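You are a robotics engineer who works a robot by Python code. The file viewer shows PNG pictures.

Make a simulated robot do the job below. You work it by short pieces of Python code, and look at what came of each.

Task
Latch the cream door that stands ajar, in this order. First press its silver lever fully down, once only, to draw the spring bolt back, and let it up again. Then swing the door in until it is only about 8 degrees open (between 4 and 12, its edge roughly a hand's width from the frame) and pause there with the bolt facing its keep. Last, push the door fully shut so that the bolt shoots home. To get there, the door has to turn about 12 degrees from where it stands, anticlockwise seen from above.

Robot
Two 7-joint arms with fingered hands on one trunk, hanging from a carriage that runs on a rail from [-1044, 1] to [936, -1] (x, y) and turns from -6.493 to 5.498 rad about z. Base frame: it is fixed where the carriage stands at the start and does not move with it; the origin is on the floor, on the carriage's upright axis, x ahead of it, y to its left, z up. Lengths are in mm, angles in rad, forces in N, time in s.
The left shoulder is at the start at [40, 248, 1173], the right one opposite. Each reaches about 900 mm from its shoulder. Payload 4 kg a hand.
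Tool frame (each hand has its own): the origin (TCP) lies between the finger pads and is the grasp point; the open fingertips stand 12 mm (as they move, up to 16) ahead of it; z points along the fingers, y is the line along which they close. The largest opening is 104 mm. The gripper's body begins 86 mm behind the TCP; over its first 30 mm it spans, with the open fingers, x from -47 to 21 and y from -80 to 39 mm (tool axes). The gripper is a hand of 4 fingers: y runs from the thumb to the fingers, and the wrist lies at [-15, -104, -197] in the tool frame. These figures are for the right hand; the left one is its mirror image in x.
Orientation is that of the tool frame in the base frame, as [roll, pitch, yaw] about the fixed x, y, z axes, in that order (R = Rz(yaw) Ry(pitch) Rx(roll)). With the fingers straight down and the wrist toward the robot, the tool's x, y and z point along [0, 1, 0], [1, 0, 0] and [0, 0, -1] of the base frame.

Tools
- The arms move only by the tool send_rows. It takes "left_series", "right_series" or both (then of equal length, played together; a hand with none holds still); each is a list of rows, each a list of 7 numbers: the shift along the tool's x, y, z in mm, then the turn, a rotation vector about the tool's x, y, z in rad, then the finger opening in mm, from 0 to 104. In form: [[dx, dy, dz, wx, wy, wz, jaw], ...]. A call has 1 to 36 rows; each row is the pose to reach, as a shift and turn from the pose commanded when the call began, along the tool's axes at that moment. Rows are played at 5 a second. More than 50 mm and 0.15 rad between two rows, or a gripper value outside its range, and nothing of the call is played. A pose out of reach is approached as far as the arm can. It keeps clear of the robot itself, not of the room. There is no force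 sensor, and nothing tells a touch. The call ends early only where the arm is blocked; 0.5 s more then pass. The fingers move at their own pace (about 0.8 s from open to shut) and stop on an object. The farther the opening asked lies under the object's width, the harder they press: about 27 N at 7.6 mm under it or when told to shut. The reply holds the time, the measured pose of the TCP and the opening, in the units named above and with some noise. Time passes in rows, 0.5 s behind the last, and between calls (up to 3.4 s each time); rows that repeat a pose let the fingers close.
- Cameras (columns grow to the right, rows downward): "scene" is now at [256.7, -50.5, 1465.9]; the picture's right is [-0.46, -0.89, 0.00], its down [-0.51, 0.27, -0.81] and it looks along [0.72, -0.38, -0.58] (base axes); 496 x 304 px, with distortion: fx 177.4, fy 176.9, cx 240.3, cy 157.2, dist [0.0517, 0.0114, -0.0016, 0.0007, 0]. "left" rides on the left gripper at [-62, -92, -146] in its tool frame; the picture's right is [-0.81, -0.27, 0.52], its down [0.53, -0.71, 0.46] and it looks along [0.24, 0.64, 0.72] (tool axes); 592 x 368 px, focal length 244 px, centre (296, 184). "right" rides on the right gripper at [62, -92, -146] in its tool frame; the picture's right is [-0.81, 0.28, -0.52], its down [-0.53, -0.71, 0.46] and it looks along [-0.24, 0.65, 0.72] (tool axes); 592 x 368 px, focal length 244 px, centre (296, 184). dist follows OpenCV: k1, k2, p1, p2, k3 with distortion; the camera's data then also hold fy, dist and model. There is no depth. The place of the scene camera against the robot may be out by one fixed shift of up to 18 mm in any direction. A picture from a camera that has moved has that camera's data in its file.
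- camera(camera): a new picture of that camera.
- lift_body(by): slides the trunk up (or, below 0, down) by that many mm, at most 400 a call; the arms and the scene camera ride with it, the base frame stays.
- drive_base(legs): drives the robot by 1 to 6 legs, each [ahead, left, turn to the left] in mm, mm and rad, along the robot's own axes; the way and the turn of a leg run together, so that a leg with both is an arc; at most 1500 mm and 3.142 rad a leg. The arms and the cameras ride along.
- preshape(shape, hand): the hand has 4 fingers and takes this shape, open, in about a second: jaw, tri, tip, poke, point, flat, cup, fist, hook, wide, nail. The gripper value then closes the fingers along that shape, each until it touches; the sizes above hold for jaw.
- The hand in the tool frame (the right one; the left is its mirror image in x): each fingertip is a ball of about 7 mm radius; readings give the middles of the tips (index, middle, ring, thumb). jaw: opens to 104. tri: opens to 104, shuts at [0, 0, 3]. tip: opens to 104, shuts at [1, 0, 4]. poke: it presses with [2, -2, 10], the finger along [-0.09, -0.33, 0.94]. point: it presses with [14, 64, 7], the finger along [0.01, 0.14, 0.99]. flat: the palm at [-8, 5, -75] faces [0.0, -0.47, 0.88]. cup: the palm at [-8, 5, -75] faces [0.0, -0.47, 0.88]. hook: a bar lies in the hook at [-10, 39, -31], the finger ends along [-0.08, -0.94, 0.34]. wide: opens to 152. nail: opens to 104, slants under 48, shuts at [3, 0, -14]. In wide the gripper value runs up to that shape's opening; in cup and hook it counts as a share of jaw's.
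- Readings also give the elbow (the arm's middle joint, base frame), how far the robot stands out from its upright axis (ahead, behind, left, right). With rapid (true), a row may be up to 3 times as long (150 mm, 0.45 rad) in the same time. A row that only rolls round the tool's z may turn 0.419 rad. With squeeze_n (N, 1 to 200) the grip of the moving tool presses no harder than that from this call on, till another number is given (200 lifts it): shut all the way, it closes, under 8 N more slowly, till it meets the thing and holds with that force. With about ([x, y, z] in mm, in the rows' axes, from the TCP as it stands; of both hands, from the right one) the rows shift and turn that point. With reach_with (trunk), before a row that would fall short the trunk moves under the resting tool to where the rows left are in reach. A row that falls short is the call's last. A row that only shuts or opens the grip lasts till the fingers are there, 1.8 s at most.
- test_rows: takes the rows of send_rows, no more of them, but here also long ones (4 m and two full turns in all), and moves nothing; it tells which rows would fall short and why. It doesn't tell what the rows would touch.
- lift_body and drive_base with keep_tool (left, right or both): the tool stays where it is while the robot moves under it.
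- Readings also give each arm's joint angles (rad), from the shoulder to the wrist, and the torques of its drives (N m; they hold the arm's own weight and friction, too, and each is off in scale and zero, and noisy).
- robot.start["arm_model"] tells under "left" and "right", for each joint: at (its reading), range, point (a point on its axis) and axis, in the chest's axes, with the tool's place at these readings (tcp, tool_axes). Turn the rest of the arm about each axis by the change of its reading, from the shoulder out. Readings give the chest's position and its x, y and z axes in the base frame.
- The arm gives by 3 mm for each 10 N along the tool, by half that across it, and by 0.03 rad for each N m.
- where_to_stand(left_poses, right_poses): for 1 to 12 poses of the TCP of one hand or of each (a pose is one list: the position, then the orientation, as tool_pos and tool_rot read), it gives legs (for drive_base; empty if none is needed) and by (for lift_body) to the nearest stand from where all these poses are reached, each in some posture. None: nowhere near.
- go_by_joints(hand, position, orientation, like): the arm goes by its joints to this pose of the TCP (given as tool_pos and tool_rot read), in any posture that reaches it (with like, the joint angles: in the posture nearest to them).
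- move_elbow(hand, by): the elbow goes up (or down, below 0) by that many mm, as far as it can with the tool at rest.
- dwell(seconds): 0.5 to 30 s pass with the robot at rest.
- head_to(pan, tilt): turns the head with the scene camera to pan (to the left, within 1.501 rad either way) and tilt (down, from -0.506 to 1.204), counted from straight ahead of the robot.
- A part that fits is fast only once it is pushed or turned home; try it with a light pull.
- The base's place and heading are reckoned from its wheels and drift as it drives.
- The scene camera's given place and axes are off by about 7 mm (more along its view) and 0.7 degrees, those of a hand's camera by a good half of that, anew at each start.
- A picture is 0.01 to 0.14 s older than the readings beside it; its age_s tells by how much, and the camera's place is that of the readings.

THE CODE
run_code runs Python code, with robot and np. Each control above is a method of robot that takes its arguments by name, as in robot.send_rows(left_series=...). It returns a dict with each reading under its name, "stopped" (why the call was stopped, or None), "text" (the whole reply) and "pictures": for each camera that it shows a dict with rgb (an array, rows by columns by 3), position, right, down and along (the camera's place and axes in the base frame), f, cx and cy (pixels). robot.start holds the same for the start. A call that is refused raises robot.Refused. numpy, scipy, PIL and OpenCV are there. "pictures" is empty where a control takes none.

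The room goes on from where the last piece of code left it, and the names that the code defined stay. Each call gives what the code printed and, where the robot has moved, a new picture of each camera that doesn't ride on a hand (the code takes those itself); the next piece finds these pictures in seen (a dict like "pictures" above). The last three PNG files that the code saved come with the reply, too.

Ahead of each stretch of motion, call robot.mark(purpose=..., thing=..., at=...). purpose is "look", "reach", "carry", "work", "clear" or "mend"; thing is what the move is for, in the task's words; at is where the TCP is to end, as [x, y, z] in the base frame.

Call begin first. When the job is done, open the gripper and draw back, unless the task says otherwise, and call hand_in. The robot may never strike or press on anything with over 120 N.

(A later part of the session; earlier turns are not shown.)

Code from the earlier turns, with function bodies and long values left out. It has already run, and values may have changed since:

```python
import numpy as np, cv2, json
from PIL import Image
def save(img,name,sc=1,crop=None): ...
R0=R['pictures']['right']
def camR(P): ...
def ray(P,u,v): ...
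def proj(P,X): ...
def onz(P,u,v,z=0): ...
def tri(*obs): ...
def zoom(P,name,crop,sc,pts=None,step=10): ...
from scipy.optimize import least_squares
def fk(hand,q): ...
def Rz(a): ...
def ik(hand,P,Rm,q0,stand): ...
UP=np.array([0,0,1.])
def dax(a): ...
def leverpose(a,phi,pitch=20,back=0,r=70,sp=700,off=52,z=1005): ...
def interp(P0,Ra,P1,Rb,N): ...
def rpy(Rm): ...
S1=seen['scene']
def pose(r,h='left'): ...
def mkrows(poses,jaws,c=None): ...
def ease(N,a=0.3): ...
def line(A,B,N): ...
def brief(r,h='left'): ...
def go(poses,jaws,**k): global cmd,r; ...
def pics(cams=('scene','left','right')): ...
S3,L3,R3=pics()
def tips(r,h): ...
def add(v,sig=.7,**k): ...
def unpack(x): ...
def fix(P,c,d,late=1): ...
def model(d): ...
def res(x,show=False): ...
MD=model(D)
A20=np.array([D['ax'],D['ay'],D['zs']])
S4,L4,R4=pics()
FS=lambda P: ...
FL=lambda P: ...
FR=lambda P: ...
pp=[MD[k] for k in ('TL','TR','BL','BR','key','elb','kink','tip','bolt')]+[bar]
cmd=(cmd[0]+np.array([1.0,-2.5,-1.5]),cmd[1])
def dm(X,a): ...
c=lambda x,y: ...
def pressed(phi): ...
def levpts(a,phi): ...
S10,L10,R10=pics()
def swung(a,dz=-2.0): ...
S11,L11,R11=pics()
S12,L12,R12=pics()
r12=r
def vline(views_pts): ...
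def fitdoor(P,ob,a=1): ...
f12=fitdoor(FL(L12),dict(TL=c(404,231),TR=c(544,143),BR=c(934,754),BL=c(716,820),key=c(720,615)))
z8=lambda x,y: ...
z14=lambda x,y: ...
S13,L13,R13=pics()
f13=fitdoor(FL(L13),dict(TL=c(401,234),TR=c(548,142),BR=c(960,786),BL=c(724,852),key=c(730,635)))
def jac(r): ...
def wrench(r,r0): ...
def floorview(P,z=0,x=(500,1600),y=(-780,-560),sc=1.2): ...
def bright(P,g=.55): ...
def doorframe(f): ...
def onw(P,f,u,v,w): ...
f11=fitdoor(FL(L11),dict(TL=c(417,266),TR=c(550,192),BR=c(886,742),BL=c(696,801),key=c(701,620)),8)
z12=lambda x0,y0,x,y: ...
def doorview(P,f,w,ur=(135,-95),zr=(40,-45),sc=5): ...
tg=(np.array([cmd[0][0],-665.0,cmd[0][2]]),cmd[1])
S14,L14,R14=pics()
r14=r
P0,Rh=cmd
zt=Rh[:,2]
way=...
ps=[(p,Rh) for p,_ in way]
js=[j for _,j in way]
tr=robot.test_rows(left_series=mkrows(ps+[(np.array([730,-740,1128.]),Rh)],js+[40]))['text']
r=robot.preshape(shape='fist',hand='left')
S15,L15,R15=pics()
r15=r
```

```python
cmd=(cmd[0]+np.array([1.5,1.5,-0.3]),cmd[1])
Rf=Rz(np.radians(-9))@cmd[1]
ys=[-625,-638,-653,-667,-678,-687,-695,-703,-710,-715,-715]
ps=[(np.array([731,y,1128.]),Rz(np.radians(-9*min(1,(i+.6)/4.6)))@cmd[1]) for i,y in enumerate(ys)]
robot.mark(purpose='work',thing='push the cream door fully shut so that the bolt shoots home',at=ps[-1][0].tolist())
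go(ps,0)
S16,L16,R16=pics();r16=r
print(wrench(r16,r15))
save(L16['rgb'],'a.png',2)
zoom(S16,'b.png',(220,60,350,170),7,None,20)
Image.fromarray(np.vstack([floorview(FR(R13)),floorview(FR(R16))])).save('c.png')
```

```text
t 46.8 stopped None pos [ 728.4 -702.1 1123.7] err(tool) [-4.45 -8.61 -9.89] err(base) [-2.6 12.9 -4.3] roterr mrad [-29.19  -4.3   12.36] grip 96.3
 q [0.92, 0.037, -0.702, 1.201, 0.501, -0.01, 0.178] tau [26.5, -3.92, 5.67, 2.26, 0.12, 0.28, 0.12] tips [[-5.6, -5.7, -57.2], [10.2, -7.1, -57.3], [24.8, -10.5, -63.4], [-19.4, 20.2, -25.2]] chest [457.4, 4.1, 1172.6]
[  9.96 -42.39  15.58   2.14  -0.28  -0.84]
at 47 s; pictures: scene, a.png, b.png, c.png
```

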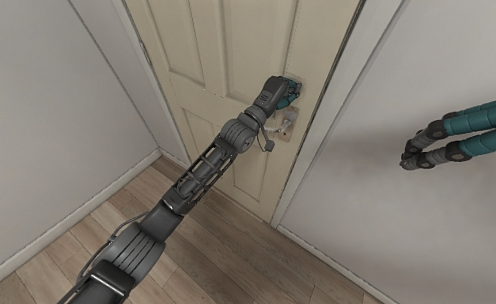

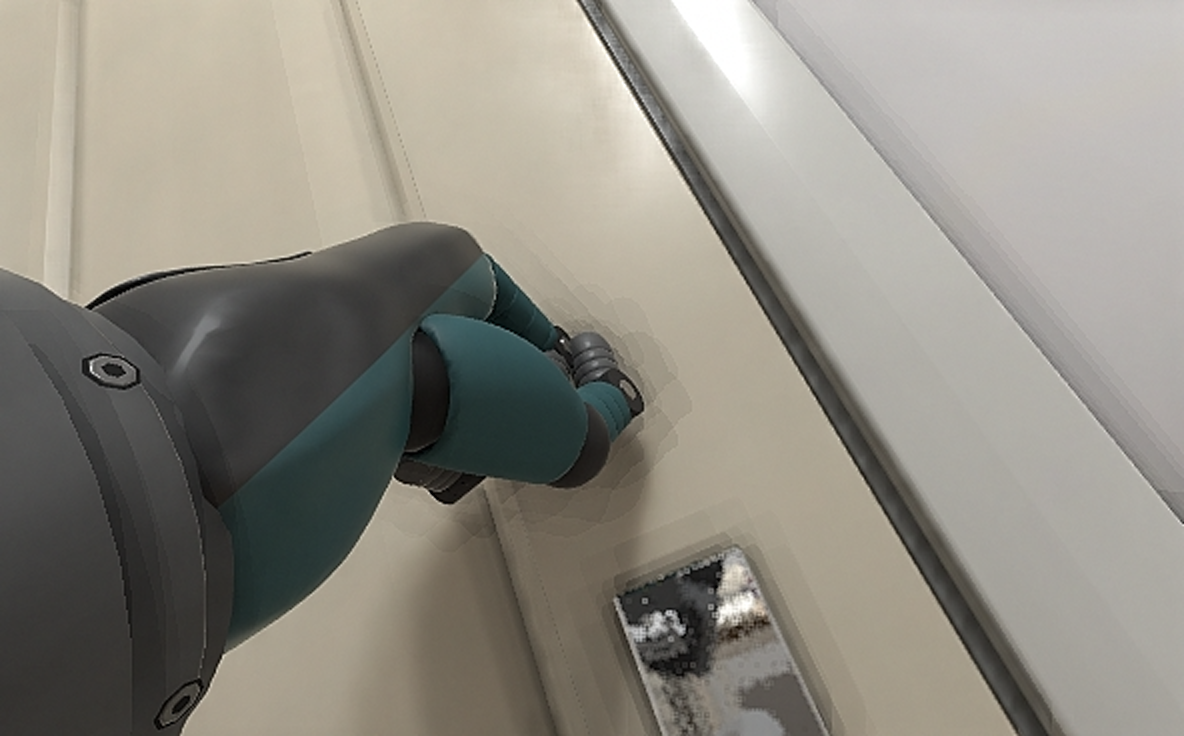

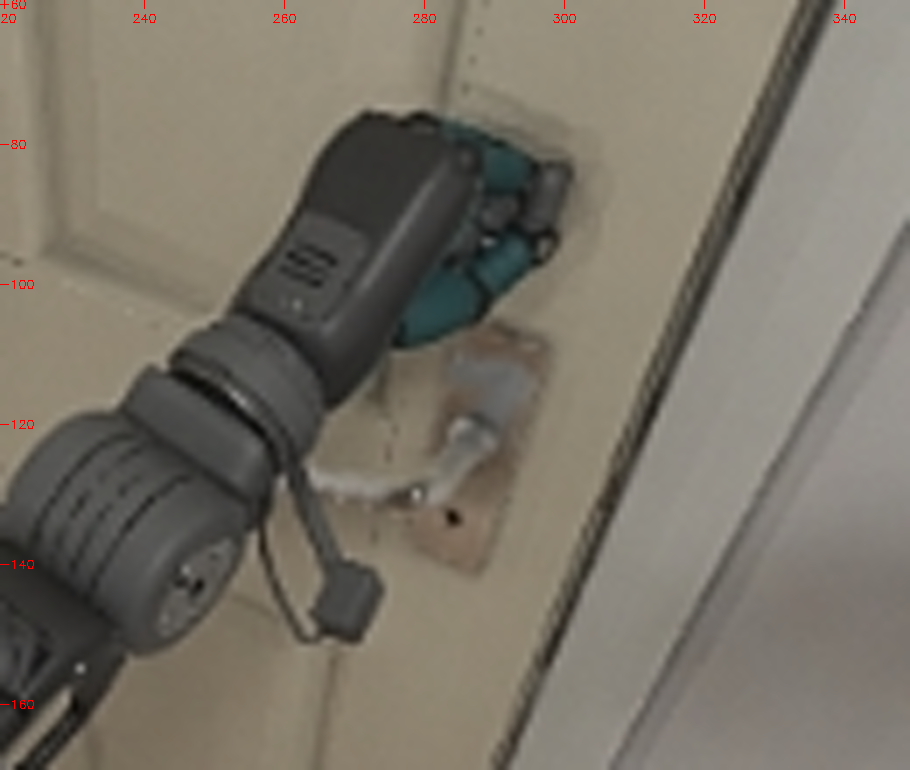

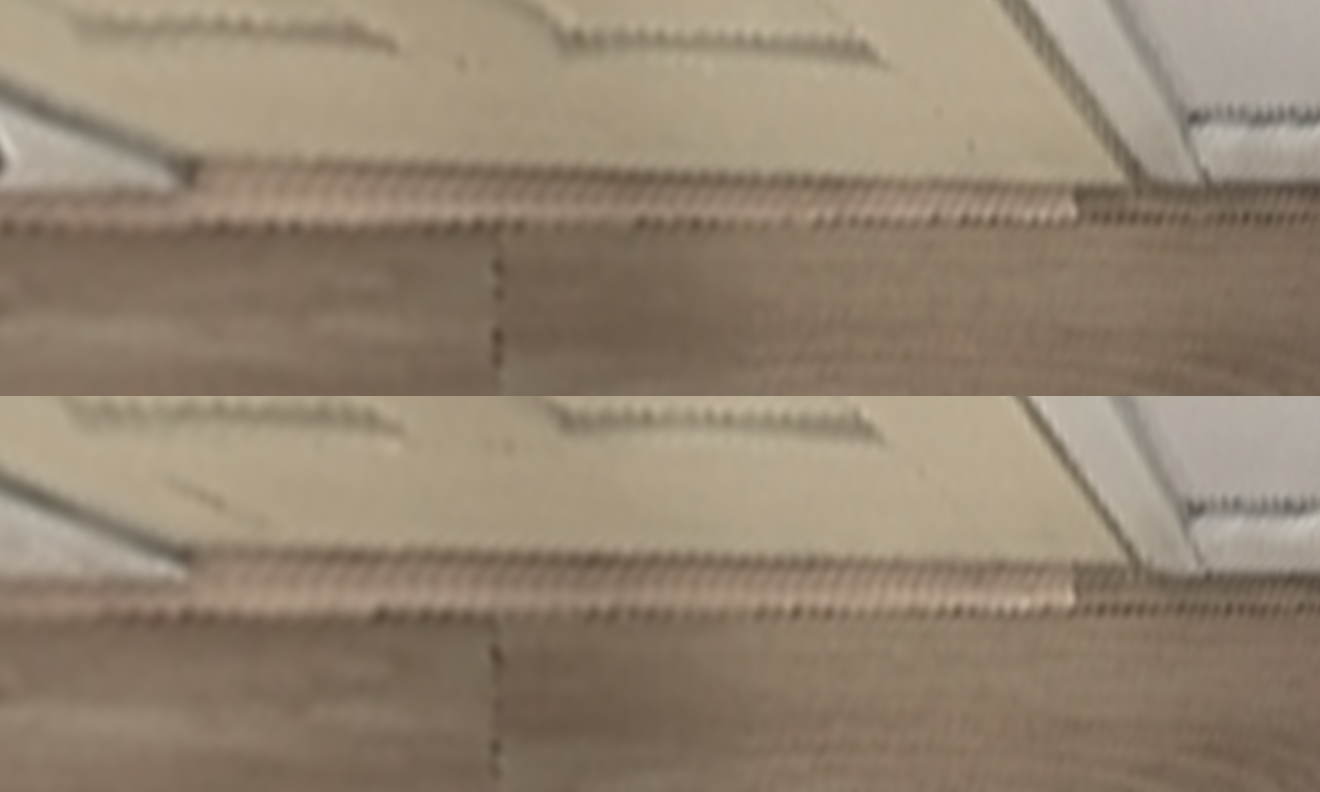

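```python
def strip(P):
    im=floorview(FR(P),x=(560,1420),y=(-740,-640),sc=1.2).astype(float)
    xs=np.arange(1420,560,-1/1.2);ys=np.arange(-740,-640,1/1.8);out=[]
    for x in (1350,1200,1050,900,750):
        i=np.argmin(abs(xs-x));pr=im[:,i-25:i+25].mean(1)[:,1];pr=cv2.GaussianBlur(pr[:,None],(1,7),1.5)[:,0];g=np.gradient(pr)
        m=ys<-678;e=ys[m][np.argmin(g[m])];m=(ys>-675)&(ys<-655);b=ys[m][np.argmin(pr[m])];out.append((x,e,b))
    o=np.array(out);return np.degrees(-np.polyfit(o[:,0],o[:,1]-o[:,2],1)[0]),o[:,1]-o[:,2]
for P in (R12,R13,R16): print(strip(P))
l=FL(L16);P16=pose(r16)[0]
f=lambda x:np.concatenate([proj(l,dm(MD[k],x[0])+x[1]*dax(x[0])[0]+x[2]*UP)[0]-np.array(v) for k,v in dict(TL=(307,298),TR=(368.5,272.5)).items()])
print(least_squares(f,[1,0,0]).x)
zoom(S16,'a.png',(250,95,330,155),12,proj(FS(S16),np.r_[dm(pp[:5],.7),*[levpts(.7,p)[1:] for p in (0,10,20,30,40)]]))
```

```text
(np.float64(2.6313617257859403), array([-36.11, -32.78, -29.44, -26.11,  -5.  ]))
(np.float64(1.2520188856562129), array([-37.22, -33.89, -30.  , -26.67, -24.44]))
(np.float64(1.124694931182702), array([-41.67, -39.44, -35.56, -32.22, -30.56]))
[ 0.51 -1.41 -0.2 ]
at 47 s; pictures: a.png
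```

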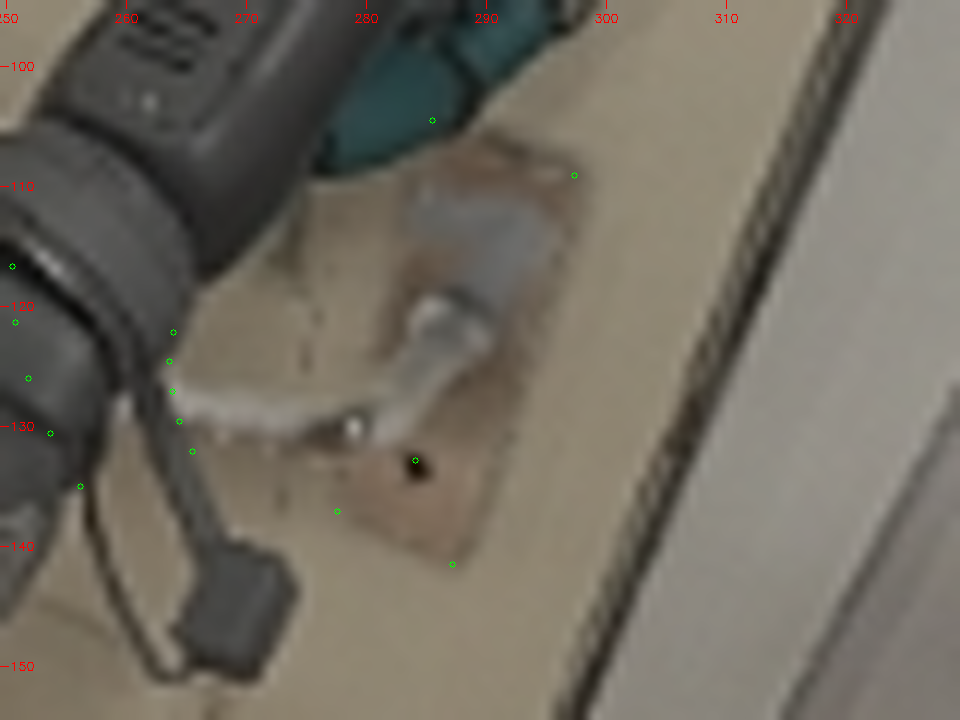

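```python
tg=(cmd[0]+np.array([0,-11,-1.]),cmd[1])
robot.mark(purpose='work',thing='push the cream door fully shut so that the bolt shoots home',at=tg[0].tolist())
ps=line(cmd,tg,3)
go(ps+[ps[-1]]*2,0)
S17,L17,R17=pics();r17=r
print(wrench(r17,r15))
save(L17['rgb'],'a.png',2)
zoom(S17,'b.png',(250,95,330,155),12,proj(FS(S17),np.r_[dm(pp[:5],0),*[levpts(0,p)[1:] for p in (0,10,20,30,40)]]))
Image.fromarray(np.vstack([floorview(FR(R16)),floorview(FR(R17))])).save('c.png')
```

```text
t 48.3 stopped None pos [ 729.1 -714.  1127.8] err(tool) [ -4.05  -3.5  -10.94] err(base) [-1.9 12.   0.8] roterr mrad [-35.85  -9.08  10.8 ] grip 96.3
 q [0.962, 0.023, -0.726, 1.136, 0.517, 0.024, 0.192] tau [21.87, -2.8, 4.47, -0.5, -0.14, -1.31, -0.2] tips [[-5.6, -5.7, -57.2], [10.2, -7.1, -57.3], [24.8, -10.5, -63.4], [-19.8, 20.1, -23.7]] chest [457.5, 3.7, 1172.6]
[  8.21 -42.64   9.78   2.13   0.12   0.58]
at 48 s; pictures: scene, a.png, b.png, c.png
```

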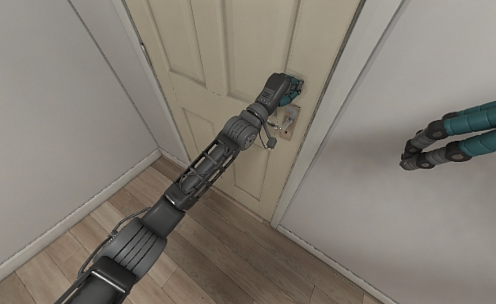

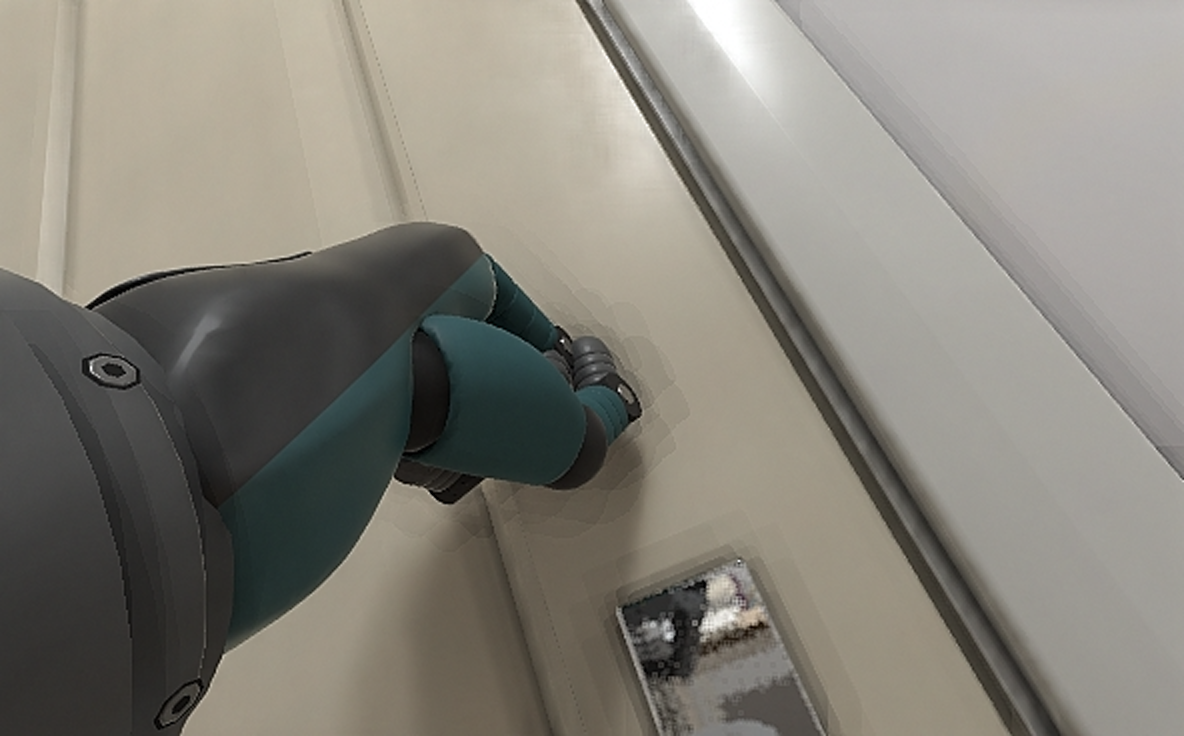

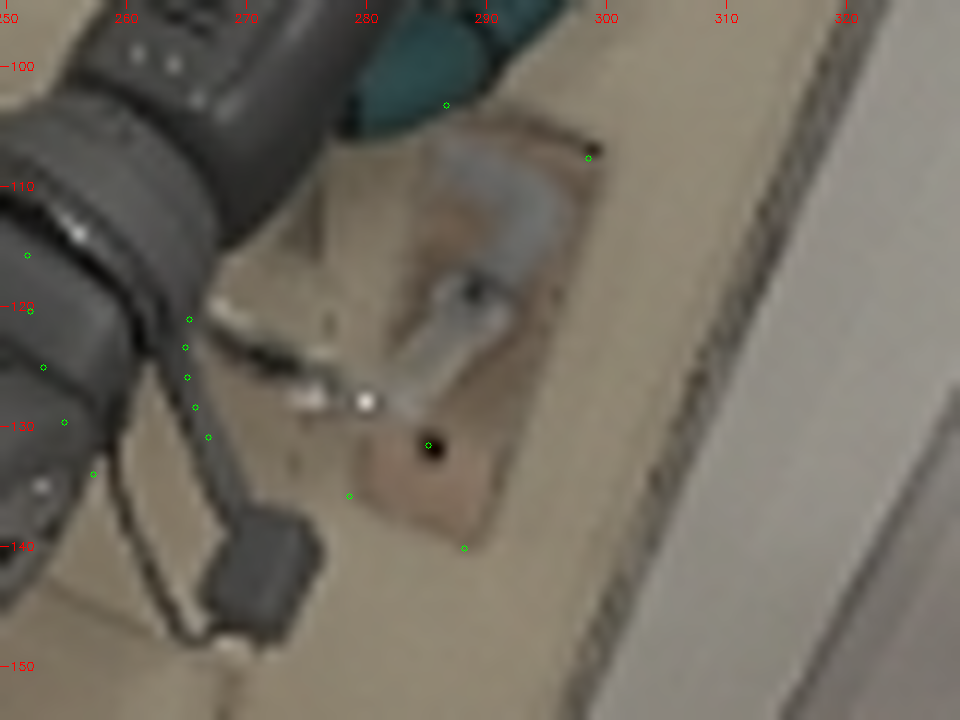

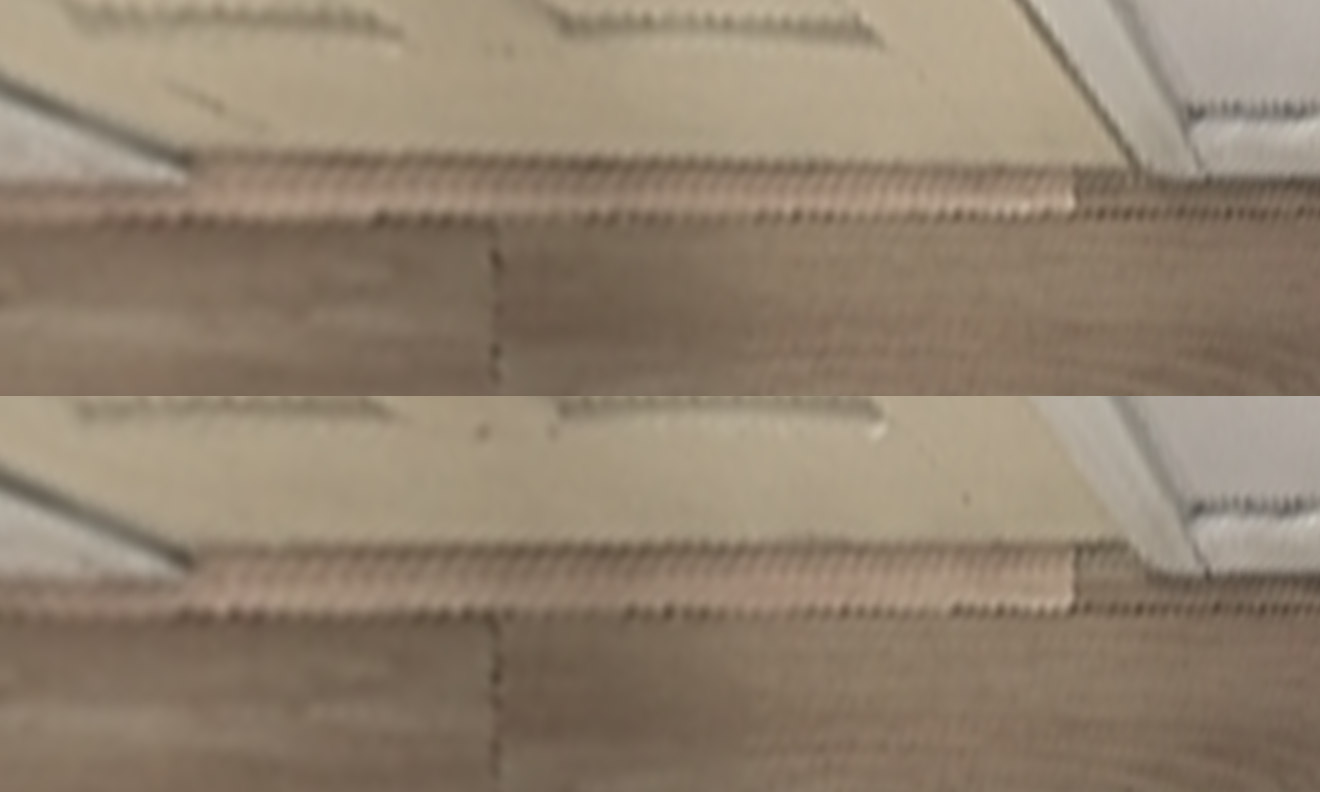

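```python
tg=(np.array([770,-490,1128.]),cmd[1])
ps=line(cmd,tg,11)
tr=robot.test_rows(left_series=mkrows(ps,0))['text'];print(tr)
assert 'every row is in reach' in tr
robot.mark(purpose='clear',thing='cream door',at=tg[0].tolist())
go(ps,0)
r=robot.preshape(shape='jaw',hand='left');brief(r)
S18,L18,R18=pics();r18=r
save(L18['rgb'],'a.png',2)
zoom(S18,'b.png',(230,80,340,165),10,proj(FS(S18),np.r_[dm(pp[:5],-.2),*[levpts(-.2,p)[1:] for p in (0,10)]]))
Image.fromarray(np.vstack([floorview(FR(R17)),floorview(FR(R18))])).save('c.png')
```

```text
every row is in reach
left fingertips at the last pose, as now bent (base frame): [[774.0, -435.0, 1144.0], [789.0, -437.0, 1140.0], [805.0, -434.0, 1138.0], [755.0, -472.0, 1157.0]]
t 51.0 stopped None pos [ 770.9 -492.5 1128.8] err(tool) [1.25 1.64 1.85] err(base) [ 0.9 -2.5  0.8] roterr mrad [-1.37  5.58 -1.74] grip 96.3
 q [0.4, 0.393, -0.431, 2.098, 0.475, -0.358, 0.237] tau [12.28, 1.62, 2.66, 4.87, 0.2, 1.24, 0.18] tips [[-5.6, -5.7, -57.2], [10.2, -7.1, -57.3], [24.8, -10.5, -63.4], [-20.2, 17.1, -19.3]] chest [458.0, -0.0, 1173.2]
t 51.9 stopped None pos [ 771.1 -492.9 1128.9] err(tool) [1.51 1.88 2.15] err(base) [ 1.1 -2.9  0.9] roterr mrad [-1.54  7.79 -1.49] grip 96.4
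 q [0.4, 0.393, -0.431, 2.096, 0.476, -0.358, 0.237] tau [12.37, 1.56, 2.62, 4.97, 0.07, 1.25, 0.12] tips [[-5.0, 52.0, 4.5], [10.8, 53.1, 5.1], [27.5, 54.1, 2.1], [-2.2, -55.8, 3.5]] chest [458.0, -0.1, 1173.2]
at 52 s; pictures: scene, a.png, b.png, c.png
```

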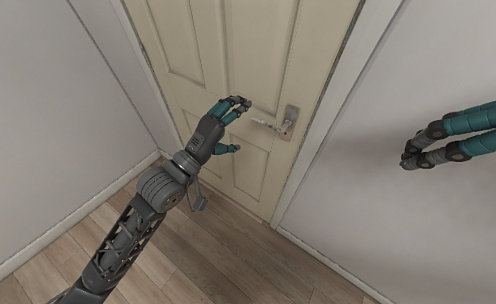

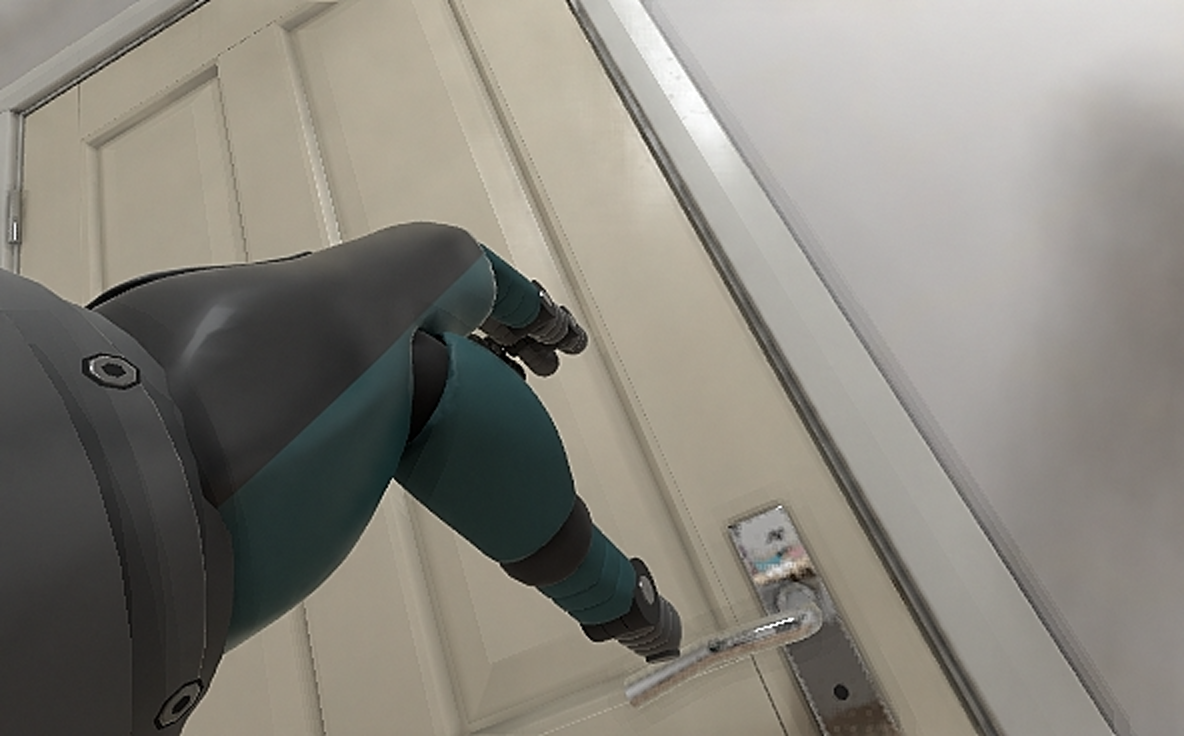

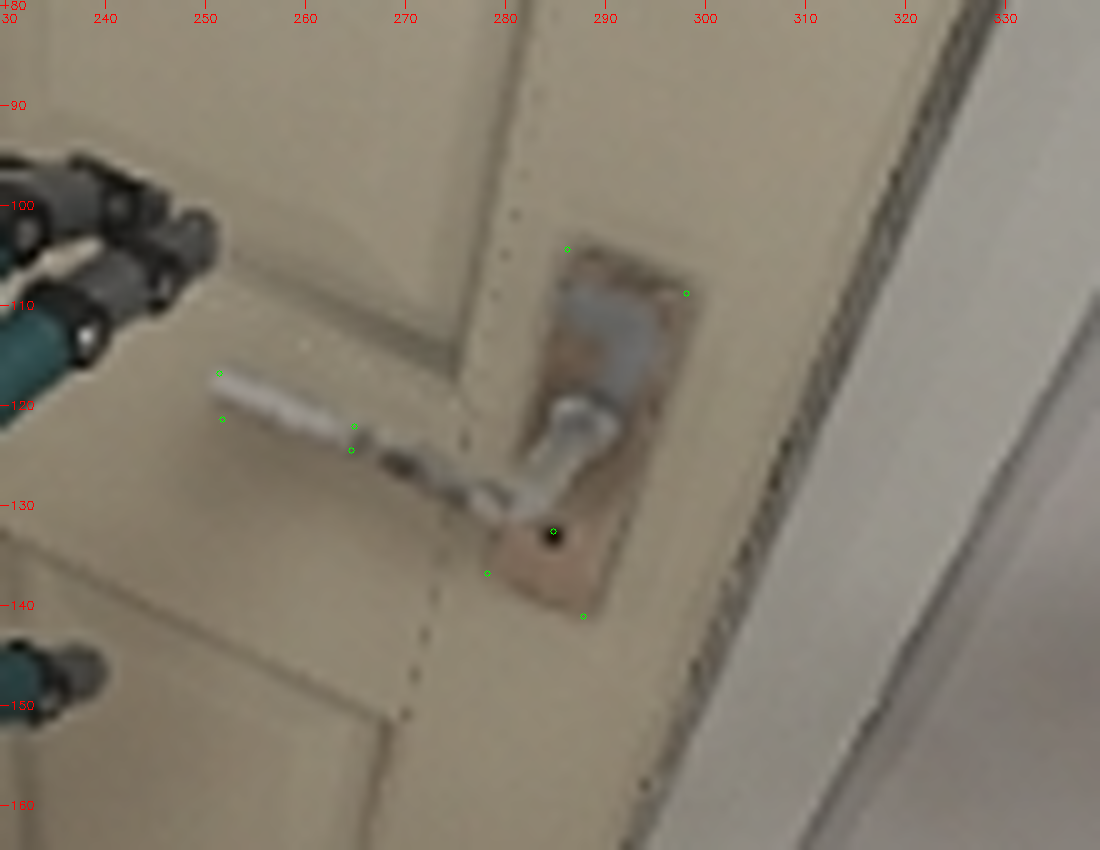

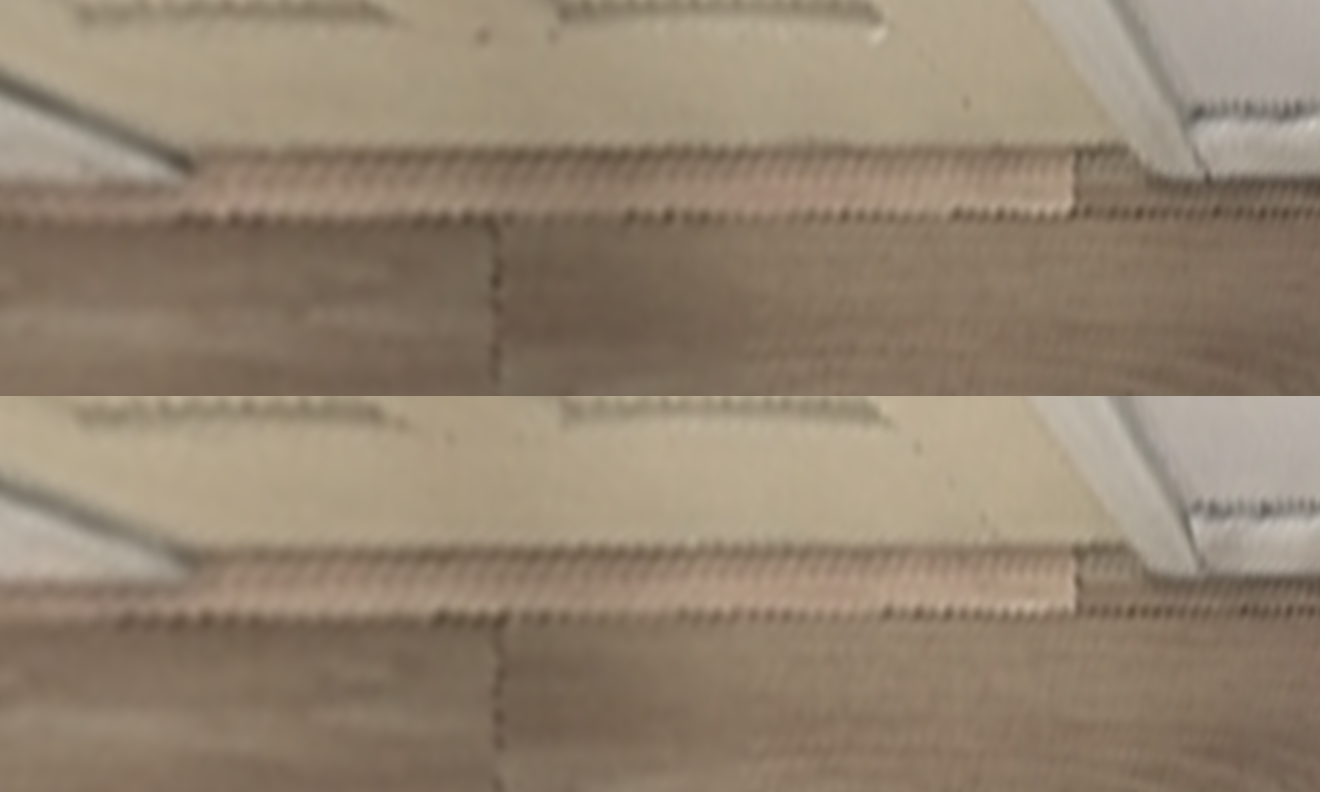

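Request:
hand_in()

```text
Handed in.
```

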